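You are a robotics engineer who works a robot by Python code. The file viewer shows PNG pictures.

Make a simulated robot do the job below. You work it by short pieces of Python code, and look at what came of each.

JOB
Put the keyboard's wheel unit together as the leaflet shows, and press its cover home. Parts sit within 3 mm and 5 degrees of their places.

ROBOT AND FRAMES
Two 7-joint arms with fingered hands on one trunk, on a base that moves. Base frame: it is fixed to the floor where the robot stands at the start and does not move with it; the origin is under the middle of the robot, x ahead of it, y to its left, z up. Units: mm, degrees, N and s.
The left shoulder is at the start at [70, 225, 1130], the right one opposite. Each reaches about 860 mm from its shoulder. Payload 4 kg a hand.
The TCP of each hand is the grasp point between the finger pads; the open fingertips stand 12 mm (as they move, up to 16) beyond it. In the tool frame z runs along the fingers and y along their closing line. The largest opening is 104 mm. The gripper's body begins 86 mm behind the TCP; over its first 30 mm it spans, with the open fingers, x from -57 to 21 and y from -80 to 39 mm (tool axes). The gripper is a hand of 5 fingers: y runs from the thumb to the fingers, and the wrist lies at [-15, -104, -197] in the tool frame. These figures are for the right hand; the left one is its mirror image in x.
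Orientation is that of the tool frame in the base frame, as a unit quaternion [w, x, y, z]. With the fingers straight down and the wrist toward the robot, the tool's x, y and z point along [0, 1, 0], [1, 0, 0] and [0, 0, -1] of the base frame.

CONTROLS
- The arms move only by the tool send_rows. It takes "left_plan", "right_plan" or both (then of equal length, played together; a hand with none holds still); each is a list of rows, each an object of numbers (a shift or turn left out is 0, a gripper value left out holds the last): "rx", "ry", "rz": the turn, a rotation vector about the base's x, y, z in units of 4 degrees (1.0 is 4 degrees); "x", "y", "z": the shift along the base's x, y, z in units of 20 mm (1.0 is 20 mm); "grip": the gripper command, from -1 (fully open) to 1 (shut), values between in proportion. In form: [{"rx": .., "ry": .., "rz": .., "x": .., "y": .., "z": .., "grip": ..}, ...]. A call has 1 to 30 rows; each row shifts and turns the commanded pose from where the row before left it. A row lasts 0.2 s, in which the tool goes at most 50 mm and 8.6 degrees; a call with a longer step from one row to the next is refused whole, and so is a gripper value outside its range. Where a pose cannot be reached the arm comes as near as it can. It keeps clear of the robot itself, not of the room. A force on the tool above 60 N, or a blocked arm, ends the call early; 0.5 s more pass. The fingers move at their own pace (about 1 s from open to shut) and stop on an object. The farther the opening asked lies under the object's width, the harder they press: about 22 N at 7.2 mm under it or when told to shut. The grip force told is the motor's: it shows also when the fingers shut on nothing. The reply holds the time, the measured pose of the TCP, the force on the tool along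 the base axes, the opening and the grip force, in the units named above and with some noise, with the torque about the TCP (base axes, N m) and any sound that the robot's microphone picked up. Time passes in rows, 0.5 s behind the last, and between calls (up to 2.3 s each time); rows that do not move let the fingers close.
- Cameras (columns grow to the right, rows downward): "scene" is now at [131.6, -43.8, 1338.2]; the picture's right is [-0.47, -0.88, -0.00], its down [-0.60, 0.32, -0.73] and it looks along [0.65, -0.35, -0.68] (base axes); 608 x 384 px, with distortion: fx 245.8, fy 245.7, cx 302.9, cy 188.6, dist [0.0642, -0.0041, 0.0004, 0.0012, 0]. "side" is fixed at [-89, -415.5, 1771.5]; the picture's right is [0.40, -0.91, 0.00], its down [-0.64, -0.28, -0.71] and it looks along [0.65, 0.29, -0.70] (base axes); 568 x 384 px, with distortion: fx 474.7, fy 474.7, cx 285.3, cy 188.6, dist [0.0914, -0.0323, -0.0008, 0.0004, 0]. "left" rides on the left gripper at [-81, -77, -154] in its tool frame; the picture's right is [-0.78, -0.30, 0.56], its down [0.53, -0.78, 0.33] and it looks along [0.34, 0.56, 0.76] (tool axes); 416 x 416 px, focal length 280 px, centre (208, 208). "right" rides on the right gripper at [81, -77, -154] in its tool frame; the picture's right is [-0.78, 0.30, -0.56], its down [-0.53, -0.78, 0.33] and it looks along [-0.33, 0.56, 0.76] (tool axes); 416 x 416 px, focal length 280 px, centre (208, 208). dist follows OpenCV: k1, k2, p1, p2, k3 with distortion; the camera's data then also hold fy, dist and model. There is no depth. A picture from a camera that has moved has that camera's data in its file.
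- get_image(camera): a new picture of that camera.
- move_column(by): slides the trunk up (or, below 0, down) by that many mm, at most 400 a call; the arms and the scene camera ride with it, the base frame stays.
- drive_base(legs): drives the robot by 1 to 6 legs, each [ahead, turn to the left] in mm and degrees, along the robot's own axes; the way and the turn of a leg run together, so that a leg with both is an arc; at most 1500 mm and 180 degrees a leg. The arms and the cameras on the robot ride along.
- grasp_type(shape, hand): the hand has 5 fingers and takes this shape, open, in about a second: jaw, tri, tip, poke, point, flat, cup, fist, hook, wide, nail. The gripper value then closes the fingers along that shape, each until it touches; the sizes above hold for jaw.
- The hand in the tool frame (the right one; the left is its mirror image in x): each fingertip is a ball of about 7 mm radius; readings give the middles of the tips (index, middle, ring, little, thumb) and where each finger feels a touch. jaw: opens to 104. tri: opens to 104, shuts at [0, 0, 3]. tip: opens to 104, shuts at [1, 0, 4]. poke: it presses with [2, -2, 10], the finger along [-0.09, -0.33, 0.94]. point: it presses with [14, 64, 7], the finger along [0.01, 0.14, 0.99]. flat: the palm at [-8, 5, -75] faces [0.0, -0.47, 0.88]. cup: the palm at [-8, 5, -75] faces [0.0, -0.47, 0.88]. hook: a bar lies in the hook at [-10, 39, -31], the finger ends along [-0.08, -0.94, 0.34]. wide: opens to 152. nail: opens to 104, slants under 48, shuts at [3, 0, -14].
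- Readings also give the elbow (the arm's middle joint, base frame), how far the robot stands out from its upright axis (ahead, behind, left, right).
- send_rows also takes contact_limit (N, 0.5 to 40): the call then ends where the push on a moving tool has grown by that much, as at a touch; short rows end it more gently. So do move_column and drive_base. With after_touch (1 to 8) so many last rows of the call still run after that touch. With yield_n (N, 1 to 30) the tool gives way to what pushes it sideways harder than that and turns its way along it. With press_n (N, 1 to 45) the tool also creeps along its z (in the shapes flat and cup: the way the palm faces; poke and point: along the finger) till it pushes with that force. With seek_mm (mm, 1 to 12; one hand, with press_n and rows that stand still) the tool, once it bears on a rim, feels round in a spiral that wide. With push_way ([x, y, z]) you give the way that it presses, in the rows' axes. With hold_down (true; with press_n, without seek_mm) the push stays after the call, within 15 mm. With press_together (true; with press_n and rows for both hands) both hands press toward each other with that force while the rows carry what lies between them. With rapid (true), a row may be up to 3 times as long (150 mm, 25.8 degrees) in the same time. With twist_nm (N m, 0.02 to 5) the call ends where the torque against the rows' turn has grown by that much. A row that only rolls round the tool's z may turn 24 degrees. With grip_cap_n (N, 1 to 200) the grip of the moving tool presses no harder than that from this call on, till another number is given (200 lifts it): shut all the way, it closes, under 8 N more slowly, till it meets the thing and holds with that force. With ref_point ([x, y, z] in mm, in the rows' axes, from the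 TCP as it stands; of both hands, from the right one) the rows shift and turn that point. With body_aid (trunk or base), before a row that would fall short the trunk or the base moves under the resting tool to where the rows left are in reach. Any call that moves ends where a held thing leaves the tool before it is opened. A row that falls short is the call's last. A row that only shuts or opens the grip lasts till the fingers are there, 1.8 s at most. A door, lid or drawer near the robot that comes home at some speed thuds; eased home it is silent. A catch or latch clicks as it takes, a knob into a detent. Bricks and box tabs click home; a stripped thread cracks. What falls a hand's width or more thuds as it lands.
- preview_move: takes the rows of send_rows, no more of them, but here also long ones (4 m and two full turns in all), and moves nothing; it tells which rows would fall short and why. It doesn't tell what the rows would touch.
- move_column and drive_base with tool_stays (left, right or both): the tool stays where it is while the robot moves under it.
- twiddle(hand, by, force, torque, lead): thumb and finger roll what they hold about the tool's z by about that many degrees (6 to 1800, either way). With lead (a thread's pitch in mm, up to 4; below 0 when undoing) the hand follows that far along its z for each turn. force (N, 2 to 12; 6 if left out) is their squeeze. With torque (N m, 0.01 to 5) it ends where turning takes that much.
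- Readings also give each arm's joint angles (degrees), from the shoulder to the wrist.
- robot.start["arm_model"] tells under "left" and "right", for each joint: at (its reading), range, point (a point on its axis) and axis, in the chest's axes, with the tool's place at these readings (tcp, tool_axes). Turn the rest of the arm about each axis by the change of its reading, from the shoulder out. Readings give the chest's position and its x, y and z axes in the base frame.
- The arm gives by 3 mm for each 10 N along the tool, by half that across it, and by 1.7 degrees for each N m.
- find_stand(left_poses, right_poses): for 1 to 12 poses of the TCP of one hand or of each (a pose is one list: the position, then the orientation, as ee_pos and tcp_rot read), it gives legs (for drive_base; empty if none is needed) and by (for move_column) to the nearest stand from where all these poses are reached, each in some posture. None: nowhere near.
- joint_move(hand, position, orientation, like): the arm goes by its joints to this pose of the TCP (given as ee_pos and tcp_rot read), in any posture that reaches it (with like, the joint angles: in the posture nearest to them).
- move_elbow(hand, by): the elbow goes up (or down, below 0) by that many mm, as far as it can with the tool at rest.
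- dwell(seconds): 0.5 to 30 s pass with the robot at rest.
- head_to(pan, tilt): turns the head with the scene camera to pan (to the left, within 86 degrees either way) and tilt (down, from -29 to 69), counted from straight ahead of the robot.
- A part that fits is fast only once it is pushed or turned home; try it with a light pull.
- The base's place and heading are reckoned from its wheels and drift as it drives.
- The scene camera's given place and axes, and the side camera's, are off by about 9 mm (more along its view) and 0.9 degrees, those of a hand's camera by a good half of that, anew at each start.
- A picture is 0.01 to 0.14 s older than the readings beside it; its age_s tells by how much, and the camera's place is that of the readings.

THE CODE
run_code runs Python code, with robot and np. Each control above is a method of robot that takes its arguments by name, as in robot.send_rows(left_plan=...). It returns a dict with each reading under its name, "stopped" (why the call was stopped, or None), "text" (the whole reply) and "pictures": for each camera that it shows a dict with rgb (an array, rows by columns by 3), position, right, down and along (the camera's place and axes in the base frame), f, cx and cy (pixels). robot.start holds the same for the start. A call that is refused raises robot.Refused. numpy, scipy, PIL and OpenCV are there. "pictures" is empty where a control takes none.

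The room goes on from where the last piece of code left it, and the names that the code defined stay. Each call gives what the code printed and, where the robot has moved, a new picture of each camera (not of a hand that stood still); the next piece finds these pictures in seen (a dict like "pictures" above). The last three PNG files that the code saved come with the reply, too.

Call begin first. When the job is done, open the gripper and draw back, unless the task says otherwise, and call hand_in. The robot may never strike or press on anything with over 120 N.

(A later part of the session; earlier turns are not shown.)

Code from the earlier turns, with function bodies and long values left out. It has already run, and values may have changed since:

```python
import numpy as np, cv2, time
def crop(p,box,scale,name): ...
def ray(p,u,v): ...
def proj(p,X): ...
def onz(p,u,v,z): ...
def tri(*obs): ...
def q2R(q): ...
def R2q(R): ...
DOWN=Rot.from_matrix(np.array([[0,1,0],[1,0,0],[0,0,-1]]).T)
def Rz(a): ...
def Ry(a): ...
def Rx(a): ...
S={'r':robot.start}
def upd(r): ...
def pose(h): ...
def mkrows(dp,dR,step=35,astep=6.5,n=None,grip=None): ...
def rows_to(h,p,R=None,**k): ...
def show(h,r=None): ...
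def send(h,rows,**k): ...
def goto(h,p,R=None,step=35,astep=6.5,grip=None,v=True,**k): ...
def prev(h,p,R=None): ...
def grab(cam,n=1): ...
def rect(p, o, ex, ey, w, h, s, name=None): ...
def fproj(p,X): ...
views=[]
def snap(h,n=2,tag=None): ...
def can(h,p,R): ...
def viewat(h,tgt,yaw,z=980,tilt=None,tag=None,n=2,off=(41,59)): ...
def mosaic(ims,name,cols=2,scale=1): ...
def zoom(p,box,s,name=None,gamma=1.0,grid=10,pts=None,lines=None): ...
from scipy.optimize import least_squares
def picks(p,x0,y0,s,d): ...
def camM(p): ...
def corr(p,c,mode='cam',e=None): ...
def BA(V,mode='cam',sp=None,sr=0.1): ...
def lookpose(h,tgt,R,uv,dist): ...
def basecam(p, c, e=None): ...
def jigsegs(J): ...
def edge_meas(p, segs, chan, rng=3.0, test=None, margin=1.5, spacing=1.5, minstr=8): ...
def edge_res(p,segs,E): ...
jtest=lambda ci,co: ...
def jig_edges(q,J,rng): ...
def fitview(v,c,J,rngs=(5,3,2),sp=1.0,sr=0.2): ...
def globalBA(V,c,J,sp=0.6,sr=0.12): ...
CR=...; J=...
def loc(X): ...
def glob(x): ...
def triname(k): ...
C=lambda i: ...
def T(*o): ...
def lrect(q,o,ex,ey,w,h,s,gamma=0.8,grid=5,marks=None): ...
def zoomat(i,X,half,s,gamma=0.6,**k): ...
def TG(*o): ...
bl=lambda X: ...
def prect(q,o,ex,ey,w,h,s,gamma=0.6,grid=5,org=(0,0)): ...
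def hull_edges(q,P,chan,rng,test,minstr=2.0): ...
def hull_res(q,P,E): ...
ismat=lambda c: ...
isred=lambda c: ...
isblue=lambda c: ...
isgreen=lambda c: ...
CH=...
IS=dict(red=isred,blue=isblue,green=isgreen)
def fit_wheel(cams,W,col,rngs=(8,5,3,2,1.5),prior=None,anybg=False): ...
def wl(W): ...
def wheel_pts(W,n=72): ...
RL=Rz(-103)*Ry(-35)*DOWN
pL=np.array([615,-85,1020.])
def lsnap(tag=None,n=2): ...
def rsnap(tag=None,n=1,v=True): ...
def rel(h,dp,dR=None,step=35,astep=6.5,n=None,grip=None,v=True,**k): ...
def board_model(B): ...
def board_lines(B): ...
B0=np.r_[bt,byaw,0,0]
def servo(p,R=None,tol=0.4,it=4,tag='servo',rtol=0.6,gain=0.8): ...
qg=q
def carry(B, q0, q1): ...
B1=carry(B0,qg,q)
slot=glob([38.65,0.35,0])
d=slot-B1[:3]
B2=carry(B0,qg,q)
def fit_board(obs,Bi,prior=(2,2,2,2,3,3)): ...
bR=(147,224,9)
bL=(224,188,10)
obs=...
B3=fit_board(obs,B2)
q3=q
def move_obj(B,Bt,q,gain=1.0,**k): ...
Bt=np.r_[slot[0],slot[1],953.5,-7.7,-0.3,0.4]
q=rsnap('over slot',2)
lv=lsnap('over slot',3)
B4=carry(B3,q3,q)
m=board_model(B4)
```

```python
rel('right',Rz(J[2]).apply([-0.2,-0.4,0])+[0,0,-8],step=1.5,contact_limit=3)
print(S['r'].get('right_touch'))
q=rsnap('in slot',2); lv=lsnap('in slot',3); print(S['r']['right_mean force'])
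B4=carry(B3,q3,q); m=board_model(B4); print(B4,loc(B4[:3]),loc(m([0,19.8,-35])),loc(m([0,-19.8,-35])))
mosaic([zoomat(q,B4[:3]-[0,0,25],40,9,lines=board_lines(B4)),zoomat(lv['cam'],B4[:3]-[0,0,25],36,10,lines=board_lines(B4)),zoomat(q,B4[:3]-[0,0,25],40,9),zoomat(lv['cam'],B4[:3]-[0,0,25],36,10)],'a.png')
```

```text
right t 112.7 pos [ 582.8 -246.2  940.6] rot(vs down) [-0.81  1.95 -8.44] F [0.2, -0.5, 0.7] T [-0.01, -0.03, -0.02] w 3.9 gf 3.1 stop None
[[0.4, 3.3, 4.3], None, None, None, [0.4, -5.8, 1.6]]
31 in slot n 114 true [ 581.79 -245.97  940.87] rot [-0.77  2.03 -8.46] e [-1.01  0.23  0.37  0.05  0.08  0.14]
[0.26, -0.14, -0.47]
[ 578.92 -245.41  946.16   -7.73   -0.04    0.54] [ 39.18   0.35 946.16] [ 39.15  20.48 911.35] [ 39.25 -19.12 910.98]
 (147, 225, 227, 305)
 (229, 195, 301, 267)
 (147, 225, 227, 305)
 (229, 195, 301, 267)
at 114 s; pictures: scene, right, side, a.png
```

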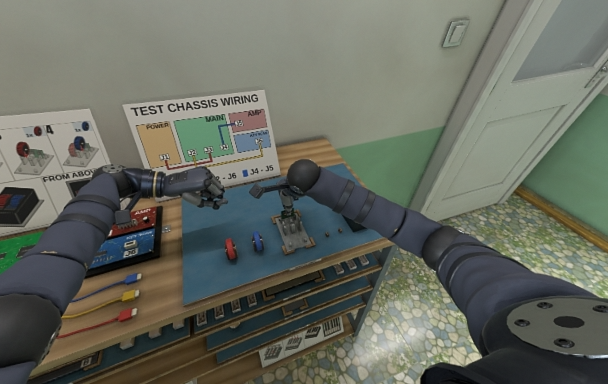

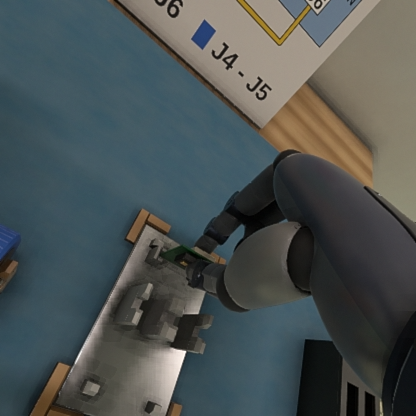

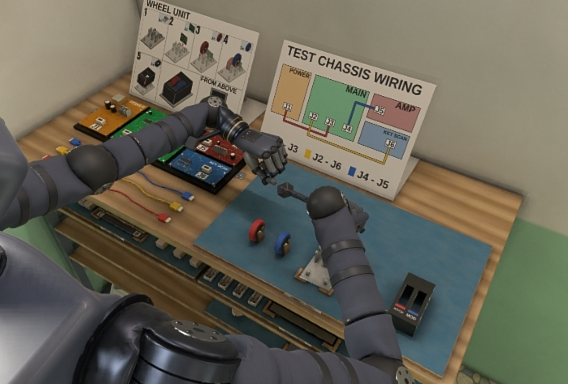

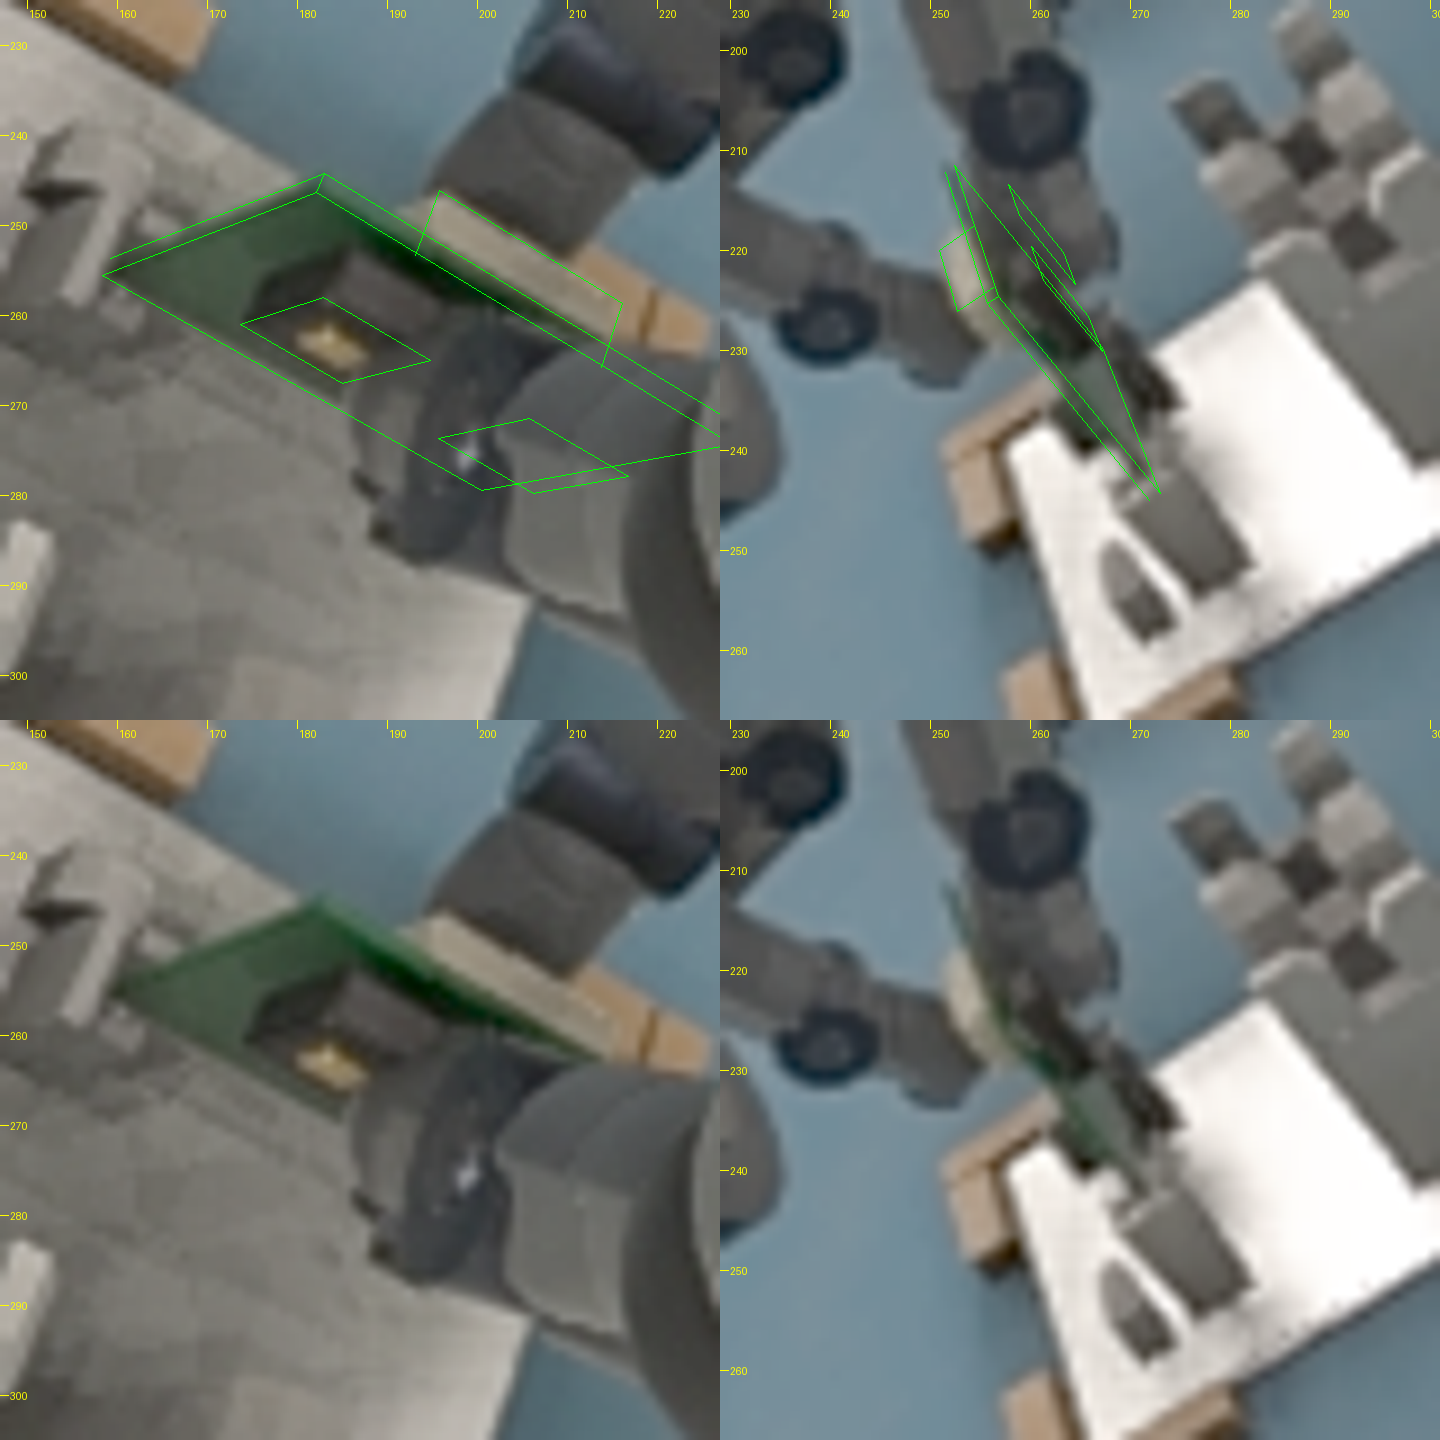

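```python
r=rel('right',Rz(J[2]).apply([0.0,0,0])+[0,0,-14],step=1.5,contact_limit=3)
print(S['r'].get('right_touch'),[l for l in r['text'].split('\n') if 'sound' in l or 'stop' in l])
q=rsnap('in slot',2); lv=lsnap('in slot',3); print(S['r']['right_mean force'])
B4=carry(B3,q3,q); m=board_model(B4); print(B4,loc(B4[:3]),loc(m([0,19.8,-35])),loc(m([0,-19.8,-35])))
mosaic([zoomat(q,B4[:3]-[0,0,25],40,9,lines=board_lines(B4)),zoomat(lv['cam'],B4[:3]-[0,0,15],36,10,lines=board_lines(B4)),zoomat(q,B4[:3]-[0,0,25],40,9),zoomat(lv['cam'],B4[:3]-[0,0,15],36,10)],'a.png')
```

```text
right t 116.0 pos [ 581.  -245.6  928.2] rot(vs down) [-0.89  1.87 -8.6 ] F [0.2, 0.0, 0.0] T [-0.01, 0.01, 0.01] w 4.3 gf 2.7 stop None
[[1.7, 3.8, 4.5], None, None, None, [1.1, -5.9, 2.5]] []
32 in slot n 113 true [ 581.33 -246.    926.77] rot [-0.76  2.01 -8.48] e [ 0.03 -0.3  -1.03  0.06  0.06  0.12]
[0.32, 0.08, -0.18]
[ 578.45 -245.45  932.07   -7.75   -0.05    0.55] [ 38.72   0.25 932.07] [ 38.71  20.39 897.26] [ 38.8  -19.21 896.88]
 (147, 225, 227, 305)
 (231, 197, 303, 269)
 (147, 225, 227, 305)
 (231, 197, 303, 269)
at 117 s; pictures: scene, right, side, a.png
```

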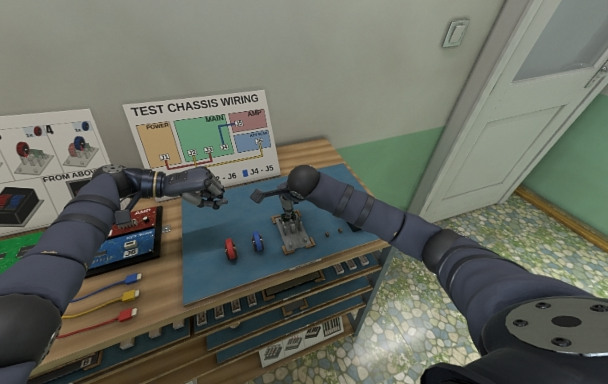

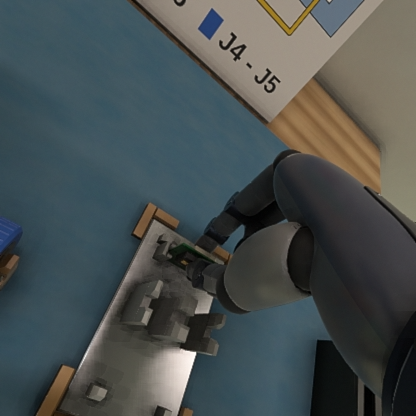

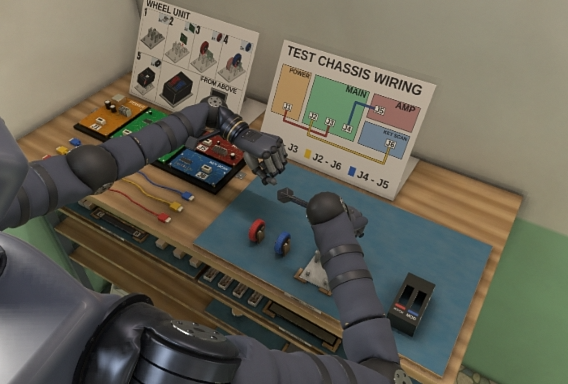

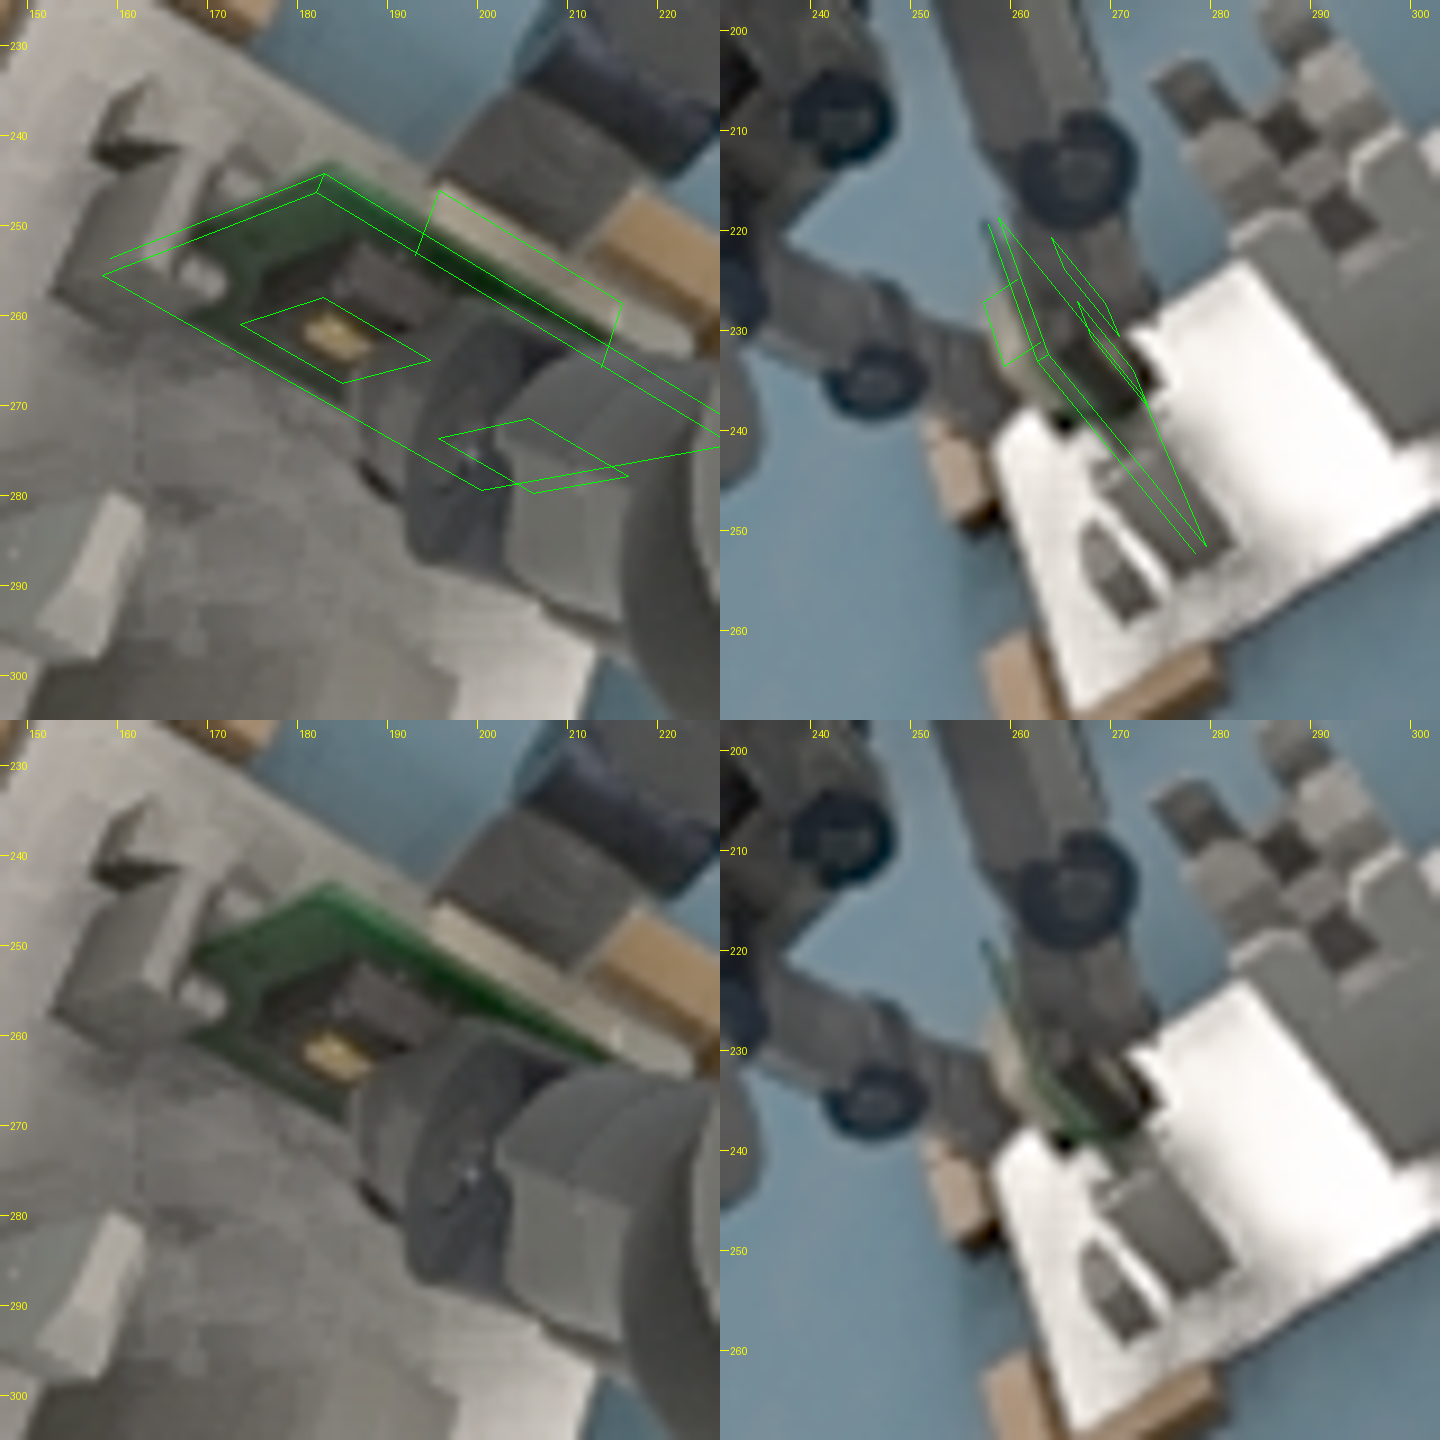

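```python
r=send('right',[dict(grip=0.68)]); show('right')
r=send('right',[{},{}]); show('right'); print(r['right_fingertips'],r.get('right_touch'))
if r['right_width']>12:
    rel('right',[0.3,0,25],step=4,contact_limit=3)
    rel('right',[-20,-40,35])
q=rsnap('board placed',2); lv=lsnap('board placed',3)
BS=np.r_[slot[0],slot[1],931.6,J[2],0,0]
mosaic([zoomat(q,BS[:3]-[0,0,15],40,9,lines=board_lines(BS)),zoomat(lv['cam'],BS[:3]-[0,0,15],36,10,lines=board_lines(BS)),zoomat(q,BS[:3]-[0,0,15],40,9),zoomat(lv['cam'],BS[:3]-[0,0,15],36,10)],'a.png')
```

```text
right t 118.4 pos [ 581.2 -245.7  927.9] rot(vs down) [-0.81  1.95 -8.6 ] F [0.2, 0.3, 0.5] T [-0.02, 0.04, 0.01] w 16.6 gf 0.1 stop None
right t 118.9 pos [ 581.2 -245.7  927.9] rot(vs down) [-0.81  1.95 -8.6 ] F [-0.6, -0.4, -0.5] T [-0.03, 0.02, -0.01] w 16.6 gf 0.1 stop None
[[-0.2, 15.9, 4.4], [-8.9, -2.7, -47.7], [-24.9, -6.9, -55.9], [-36.2, -7.8, -62.5], [0.2, -17.0, 3.0]] None
right t 120.7 pos [ 582.  -246.5  953.4] rot(vs down) [-0.81  1.95 -8.6 ] F [0.2, 0.7, 0.3] T [0.02, 0.01, -0.01] w 16.6 gf 0.0 stop None
right t 121.6 pos [ 562.5 -286.5  987.9] rot(vs down) [-0.73  1.87 -8.6 ] F [0.6, 0.8, -0.2] T [0.0, 0.01, -0.03] w 16.6 gf 0.0 stop None
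33 board placed n 176 true [ 562.16 -286.7   987.67] rot [-0.74  1.96 -8.47] e [-0.54 -0.2   0.07  0.07  0.01  0.13]
 (81, 196, 161, 276)
 (231, 197, 303, 269)
 (81, 196, 161, 276)
 (231, 197, 303, 269)
at 123 s; pictures: scene, right, side, a.png
```

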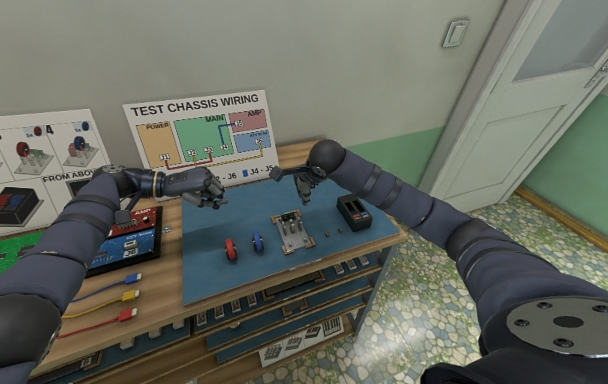

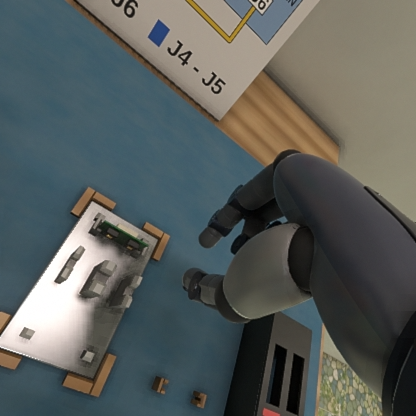

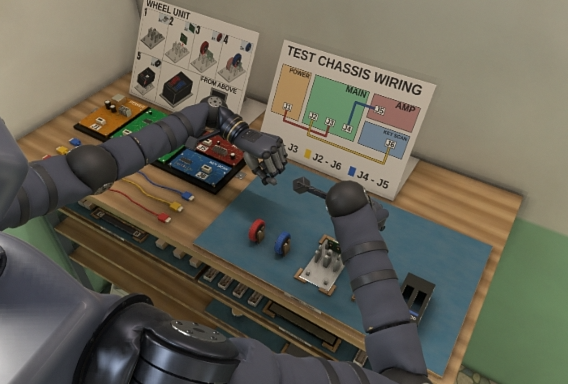

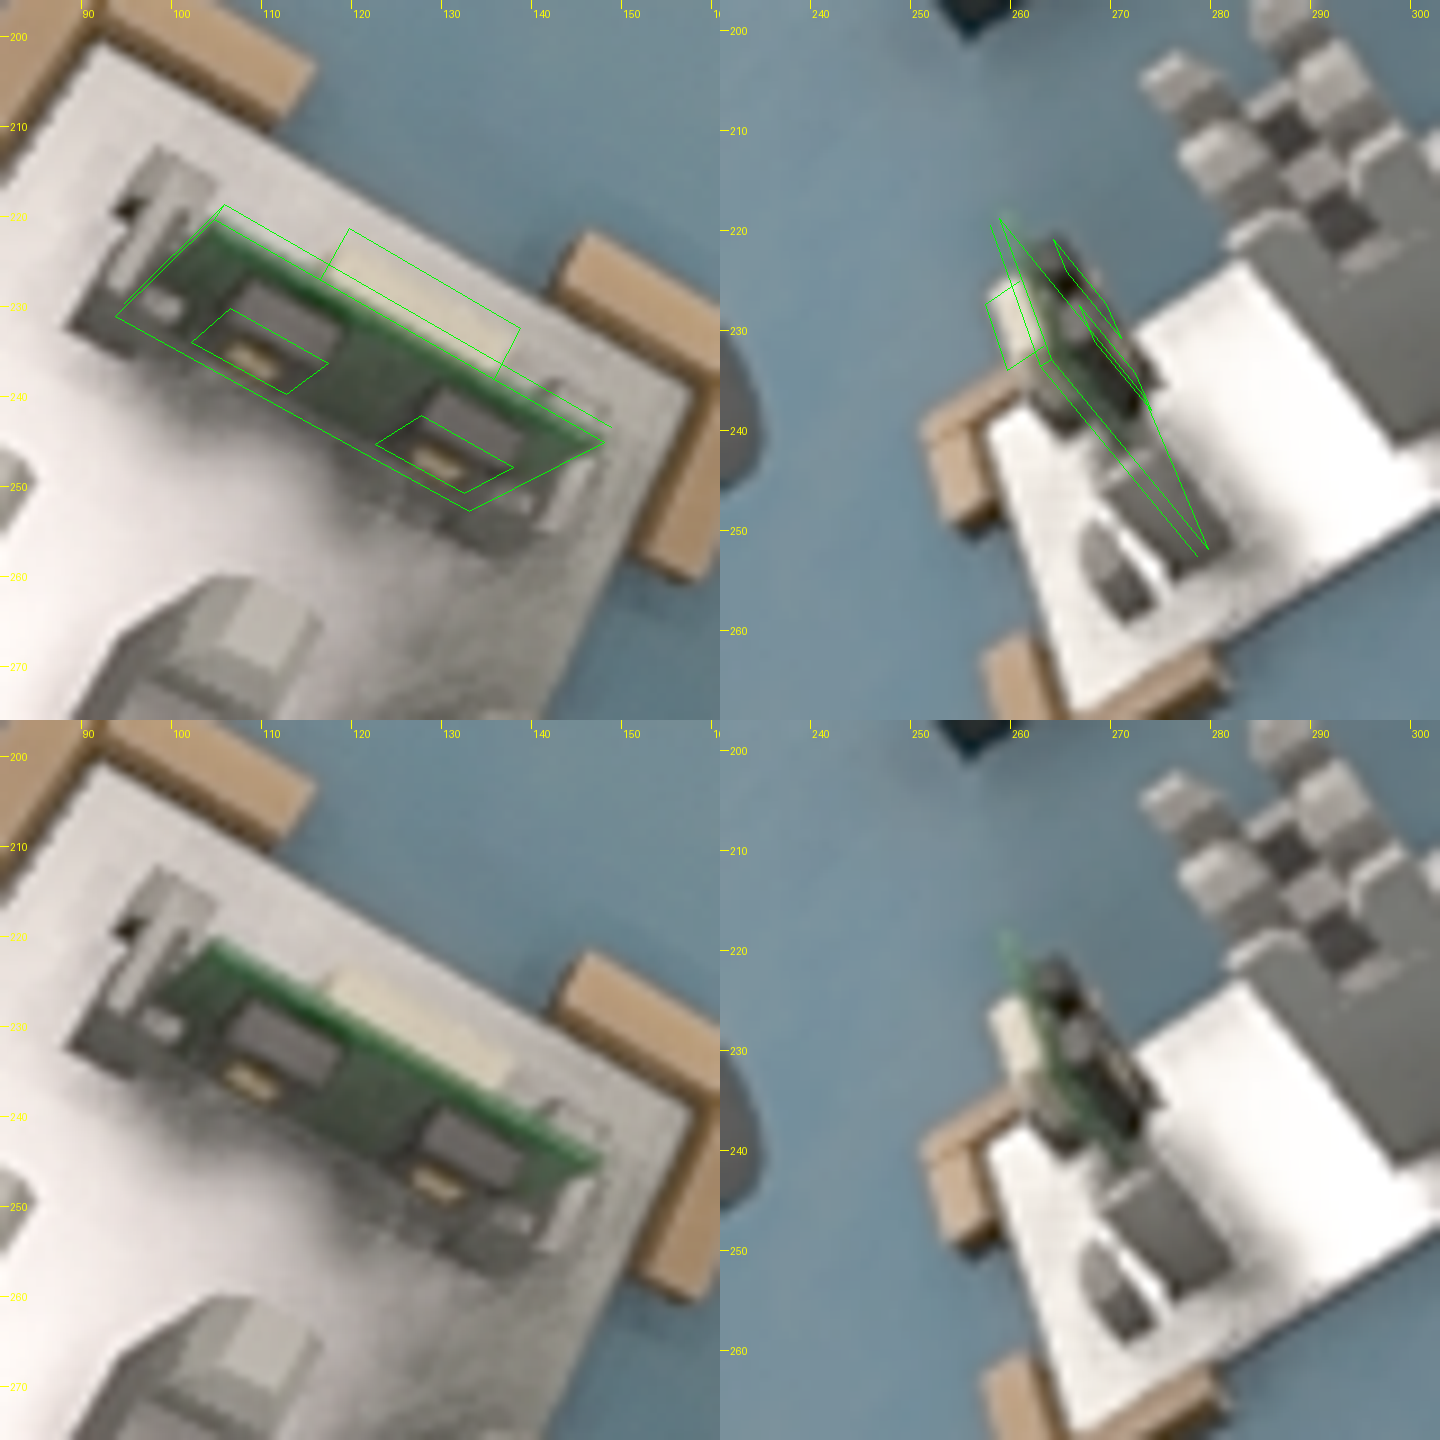

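```python
BEV=2.0
WB=fit_wheel([C(i) for i in (1,2,3,4,5,6,7,10,13,15)],[534.4,-134,923,-7.9,0,25.75,6.9],'blue',rngs=(2,1.5),prior=[50,50,50,.2,.1,.05,.05])
WR=fit_wheel([C(i) for i in (3,4,5,6,7,13,15)],[544.3,-64,923,-7.9,0,25.75,6.9],'red',rngs=(2,1.5),prior=[50,50,50,.2,.1,.05,.05])
print(loc(WB[:3]),loc(WR[:3]))
pLobs,RLobs=pL.copy(),RL
goto('left',pL+[0,80,80],RL); 
if can('left',[600,230,1150],Rz(-70)*Ry(-20)*DOWN): goto('left',[600,230,1150],Rz(-70)*Ry(-20)*DOWN)
Rw=Rz(J[2])*Ry(-24)*DOWN; zt=Rw.apply([0,0,1])
send('right',[dict(grip=-0.25)],grip_cap_n=200)
goto('right',[530,-270,1020],Rw)
gR=WR[:3]-Rw.apply([0,0,3.2])
if can('right',gR-zt*80,Rw): goto('right',gR-zt*80,Rw)
print(S['r']['right_joint angles'],S['r']['right_elbow'],can('right',gR,Rw))
q=rsnap('above red',2)
zoom(q,(0,0,416,416),3,'a.png',0.7,grid=20,lines=wl(WR)+wl(WB));
```

```text
blue [ 534.54 -133.8   922.96   -7.9    -0.64   25.75    6.89] [28, 49, 65, 54, 69, 56, 42, 38, 41, 54] med 0.14959558092545078 sd [0.03 0.05 0.08 0.1  0.18 0.02 0.03]
red [544.27 -64.16 922.67  -7.78  -0.46  25.79   7.  ] [67, 63, 69, 66, 55, 18, 60] med 0.187024670641198 sd [0.04 0.06 0.08 0.15 0.34 0.03 0.08]
[-20.07 104.83 922.96] [-19.98 175.15 922.67]
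left t 123.9 pos [ 615.2   -3.4 1101.8] rot(vs down) [-30.94 -24.73 -99.11] F [-0.3, 0.4, 0.0] T [-0.02, 0.01, 0.02] w 0.0 gf 0.0 stop None
left t 125.9 pos [ 601.6  228.6 1148.8] rot(vs down) [-12.48 -17.68 -68.98] F [-1.4, -0.1, -0.8] T [0.02, 0.02, -0.02] w 0.0 gf 0.1 stop None
right t 128.2 pos [ 529.2 -269.7 1020.3] rot(vs down) [ -2.12 -24.01  -7.84] F [-0.5, 0.2, 0.0] T [0.02, -0.03, -0.01] w 66.7 gf 0.1 stop None
right t 130.1 pos [509.4 -59.8 996.5] rot(vs down) [ -1.72 -24.09  -8.  ] F [0.2, 0.7, 0.7] T [-0.02, -0.02, 0.0] w 66.7 gf 0.0 stop None
[27.7, 17.5, -55.1, 122.1, -21.7, -94.9, 59.1] [229.5, -308.5, 995.6] True
34 above red n 51 true [510.29 -59.81 996.91] rot [ -1.52 -23.96  -7.99] e [ 0.49 -0.01  0.01  0.03 -0.03  0.03]
at 131 s; pictures: scene, right, left, side, a.png
```

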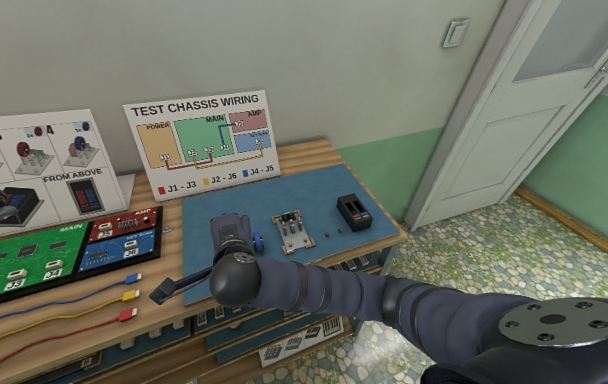

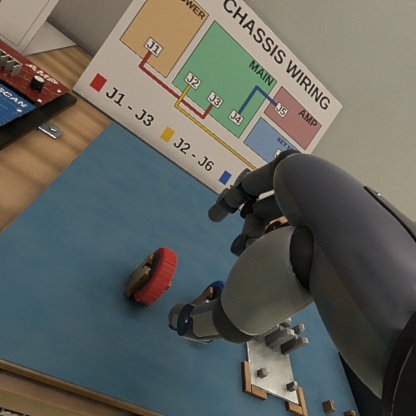

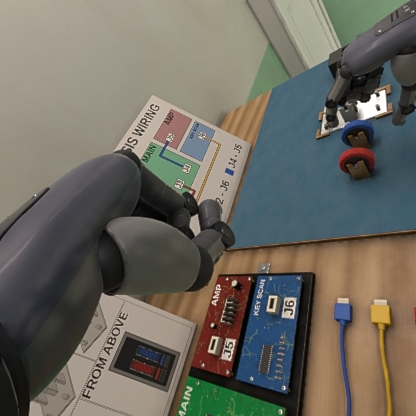

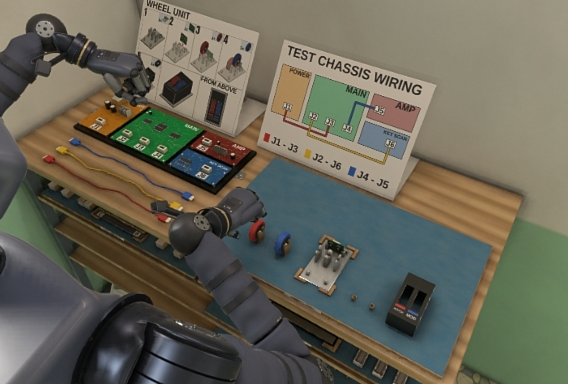

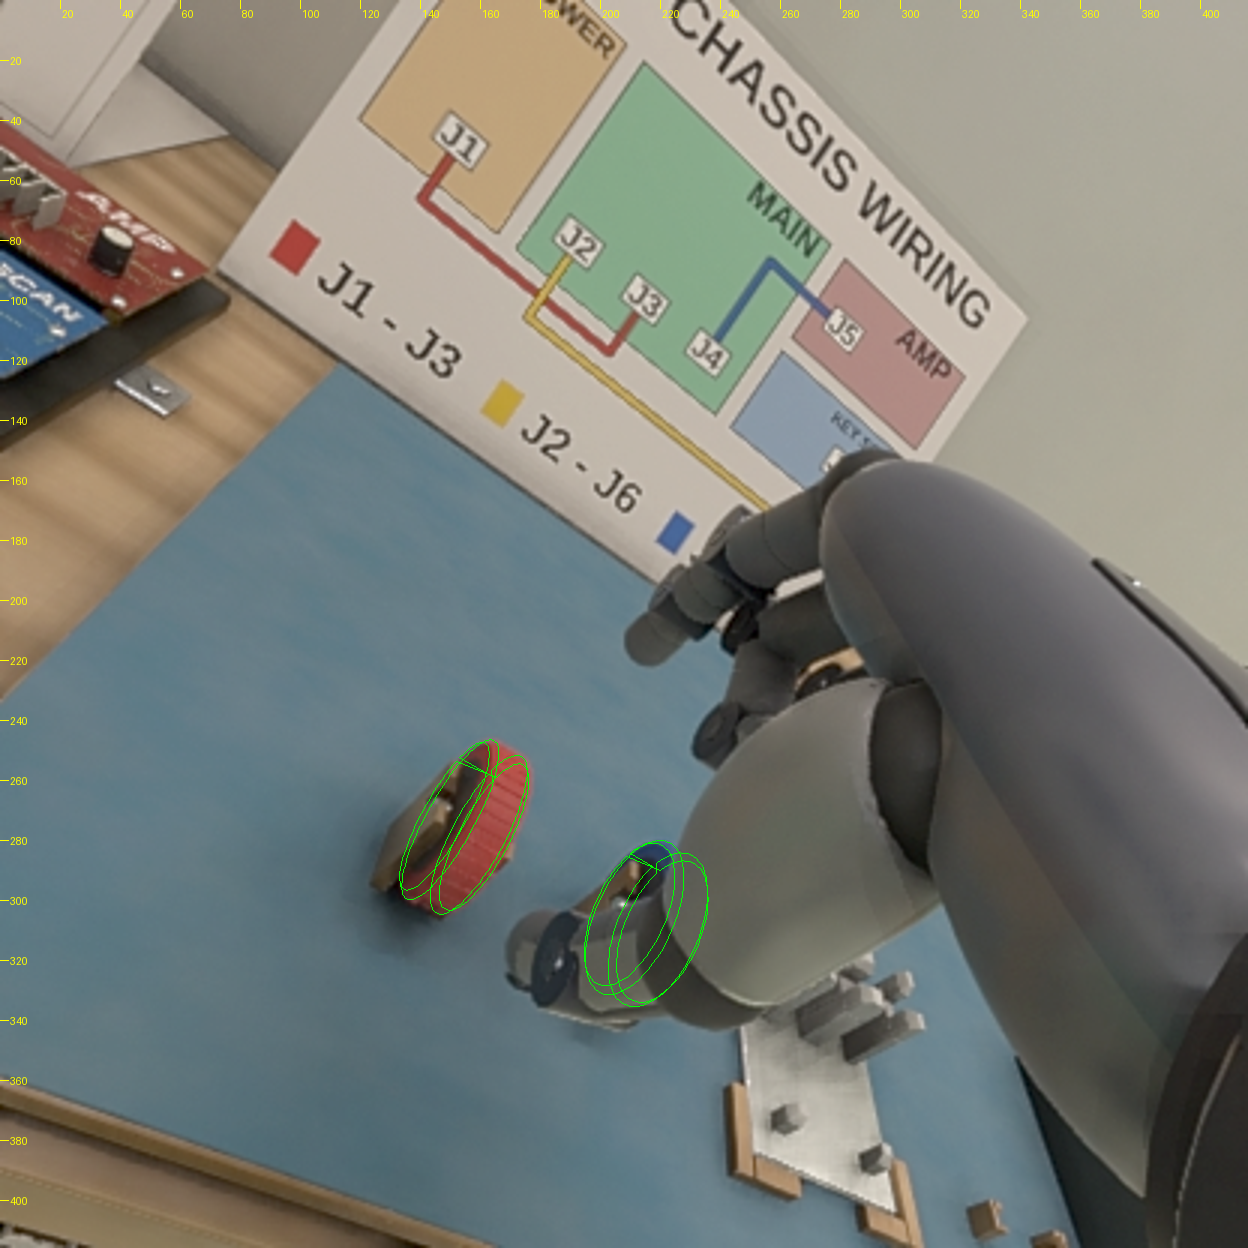

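```python
upd(robot.move_elbow(hand='right',by=100)); print(S['r']['right_joint angles'],S['r']['right_elbow'])
def wsnap(tag,wheels,n=2):
    v=snap('right',n,tag); e=np.zeros(6)
    for rng in (4,2,1.5):
        c=basecam(v,CR,e); E=jig_edges(c,J,rng); segs=jigsegs(J)
        Ps=[wheel_pts(W) for W,col in wheels]
        Es=[hull_edges(c,P,CH[col](v['rgb']),rng,lambda ci,co:IS[col](ci) and ismat(co)) for P,(W,col) in zip(Ps,wheels)]
        def f(e):
            c=basecam(v,CR,e)
            return np.concatenate([edge_res(c,segs,E)/0.6]+[hull_res(c,P,Ew)/0.8 for P,Ew in zip(Ps,Es)]+[e/np.array([.8]*3+[.15]*3)])
        e=least_squares(f,e,loss='soft_l1',f_scale=1).x
    v['e']=e; v['E']=E; v['cam']=c=basecam(v,CR,e)
    print(len(views)-1,tag,len(E),[len(x) for x in Es],'true',c['tcp_true'],'rot',np.degrees((c['R_true']*Rw.inv()).as_rotvec()),'e',e)
    for W,col in wheels: print(' ',col,'in tool',c['R_true'].inv().apply(W[:3]-c['tcp_true']))
    return c
goto('right',gR-zt*40,Rw,step=12)
q=wsnap('red near',[(WR,'red')])
rel('right',gR-zt*12-q['tcp_true'],step=5,contact_limit=3)
q=wsnap('red near',[(WR,'red')]); print(S['r']['right_fingertips'],S['r']['right_elbow'])
lv=lsnap('red')
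mosaic([zoomat(q,WR[:3],70,5,lines=wl(WR)),zoomat(lv['cam'],WR[:3],44,8)],'a.png')
```

```text
[54.6, 27.6, -82.5, 122.2, -3.6, -100.6, 86.9] [315.9, -358.7, 1101.6]
right t 133.0 pos [527.7 -61.9 961.8] rot(vs down) [ -1.55 -23.93  -8.01] F [-0.5, 0.6, 0.4] T [0.03, 0.02, -0.01] w 66.7 gf 0.0 stop None
35 red near 36 [56] true [528.12 -62.72 962.49] rot [ 0.08  0.03 -0.2 ] e [ 0.62 -0.72  0.39 -0.06  0.02  0.02]
  red in tool [ 0.8  -1.37 42.97]
right t 135.1 pos [539.8 -62.  936.5] rot(vs down) [ -1.55 -23.93  -8.01] F [-0.2, 0.3, 0.0] T [-0.01, 0.02, 0.0] w 66.7 gf 0.1 stop None
36 red near 35 [50] true [540.16 -61.93 936.77] rot [ 0.11  0.05 -0.24] e [ 0.36  0.07  0.27 -0.04  0.04 -0.02]
  red in tool [-1.65 -1.71 14.66]
[[-0.7, 39.6, 4.5], [-8.9, -2.7, -47.7], [-24.9, -6.9, -55.9], [-36.2, -7.8, -62.5], [-0.1, -41.0, 3.5]] [307.8, -358.8, 1084.3]
 (123, 194, 263, 334)
 (313, 117, 401, 205)
at 136 s; pictures: scene, right, side, a.png
```

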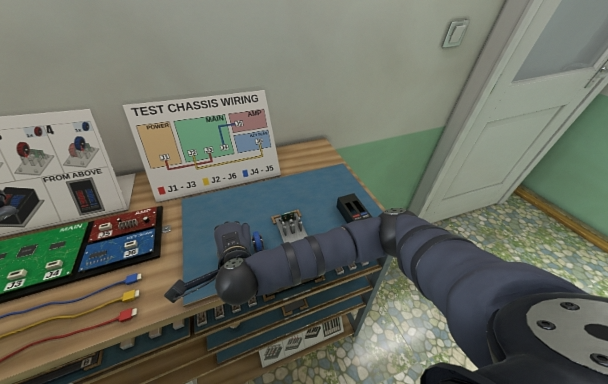

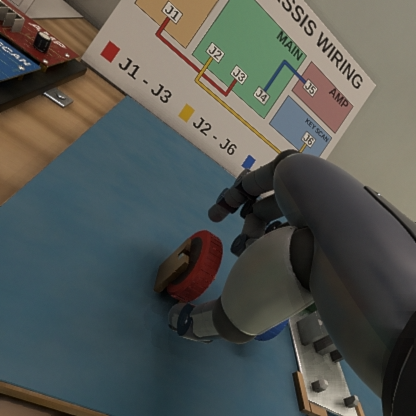

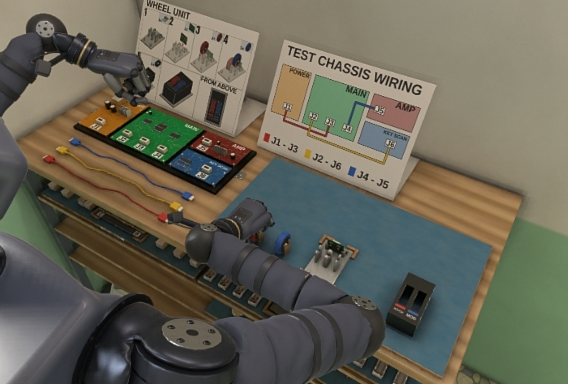

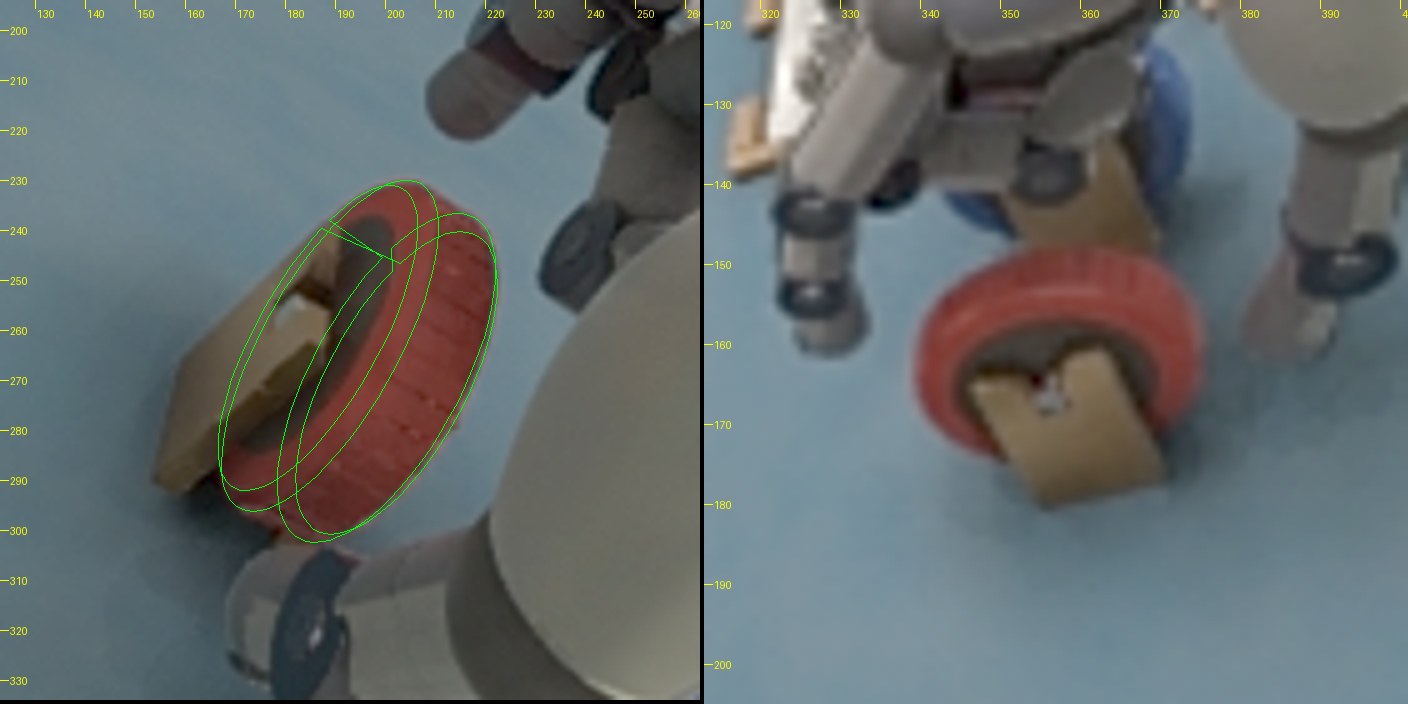

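```python
def center_on(W,q,tgt=(0,0.2,3.4),gain=0.7,**k):
    t=q['R_true'].inv().apply(W[:3]-q['tcp_true'])-np.array(tgt)
    if abs(t[2])>3: t[:2]*=gain
    else: t*=gain
    return rel('right',q['R_true'].apply(t),**k)
center_on(WR,q,step=3,contact_limit=3)
q=wsnap('red at',[(WR,'red')])
for _ in range(2):
    t=q['R_true'].inv().apply(WR[:3]-q['tcp_true'])-np.array((0,0.2,3.4))
    if np.abs(t).max()<0.9: break
    center_on(WR,q,step=3,contact_limit=3); q=wsnap('red at',[(WR,'red')])
lv=lsnap('red')
mosaic([zoomat(q,WR[:3],70,5,lines=wl(WR)),zoomat(lv['cam'],WR[:3],44,8)],'a.png')
```

```text
right t 137.3 pos [541.5 -65.4 925.3] rot(vs down) [ -1.55 -23.93  -8.01] F [0.7, -0.4, 0.1] T [-0.02, 0.01, -0.03] w 66.7 gf 0.1 stop None
37 red at 38 [43] true [542.61 -63.95 925.82] rot [ 0.16  0.04 -0.23] e [ 1.01  1.25  0.42  0.01  0.02 -0.01]
  red in tool [0.02 0.25 3.56]
 (130, 188, 270, 328)
 (313, 117, 401, 205)
at 138 s; pictures: scene, right, side, a.png
```

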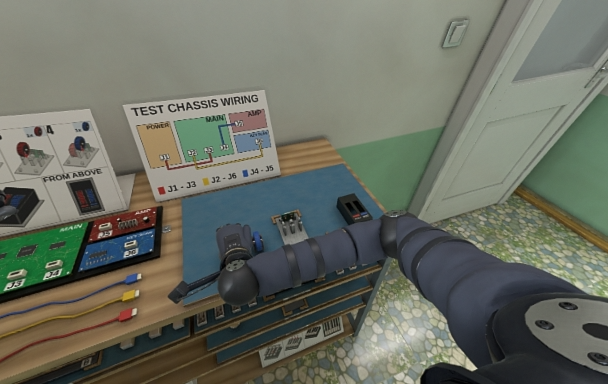

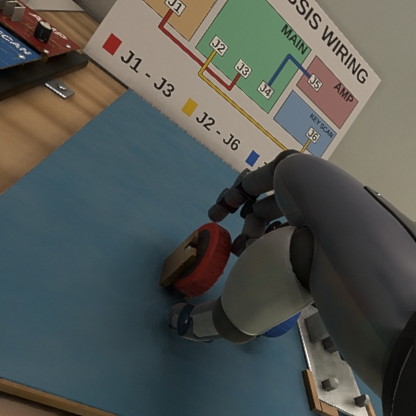

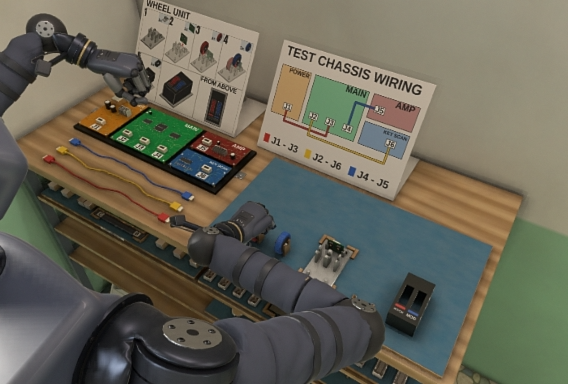

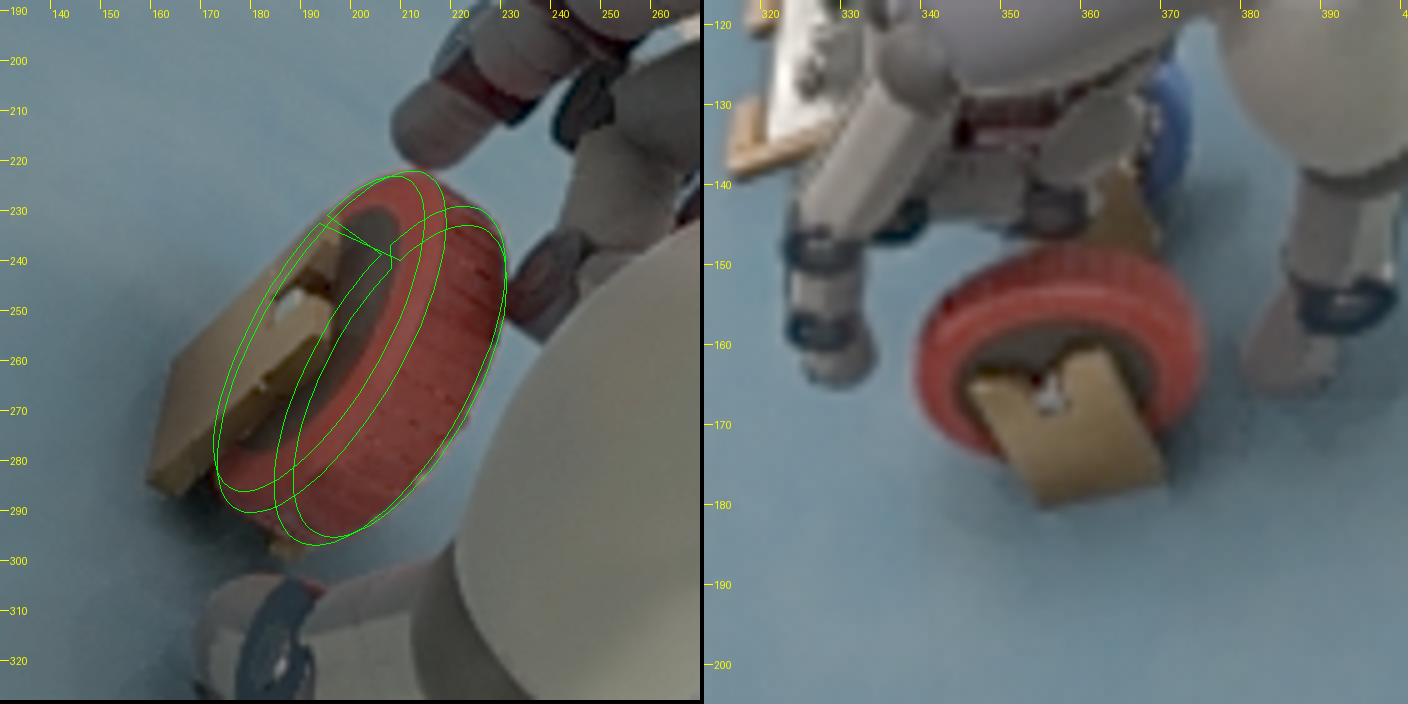

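```python
qw0=q
r=send('right',[dict(grip=0.25)],grip_cap_n=7); show('right')
r=send('right',[{},{},{}]); show('right'); print(r['right_fingertips'],r.get('right_touch'))
q=rsnap('red gripped',2)
lv=lsnap('red')
mosaic([zoomat(q,WR[:3],70,5,lines=wl(carry(np.r_[WR[:4],0,WR[4]],qw0,q)[[0,1,2,3,5]].tolist()+WR[5:].tolist())),zoomat(lv['cam'],WR[:3],44,8)],'a.png')
```

```text
right t 139.5 pos [541.6 -65.2 925.5] rot(vs down) [ -1.55 -23.93  -8.01] F [0.9, 0.0, 0.7] T [0.01, 0.0, -0.01] w 46.2 gf 6.7 stop None
right t 140.3 pos [541.6 -65.2 925.5] rot(vs down) [ -1.55 -23.93  -8.01] F [-0.4, -0.3, 1.2] T [0.0, 0.0, 0.02] w 46.0 gf 6.4 stop None
[[-0.2, 29.3, 3.4], [-8.3, -3.3, -57.9], [-25.1, -5.7, -65.5], [-36.0, -6.8, -71.1], [0.2, -31.1, 2.8]] [[-0.4, 24.6, 4.2], None, None, None, [0.0, -24.8, 2.7]]
38 red gripped n 35 true [542.54 -64.85 925.36] rot [ -1.55 -23.95  -7.97] e [ 1.04  0.35 -0.14 -0.   -0.02  0.04]
 (130, 187, 270, 327)
 (313, 118, 401, 206)
at 141 s; pictures: scene, right, side, a.png
```

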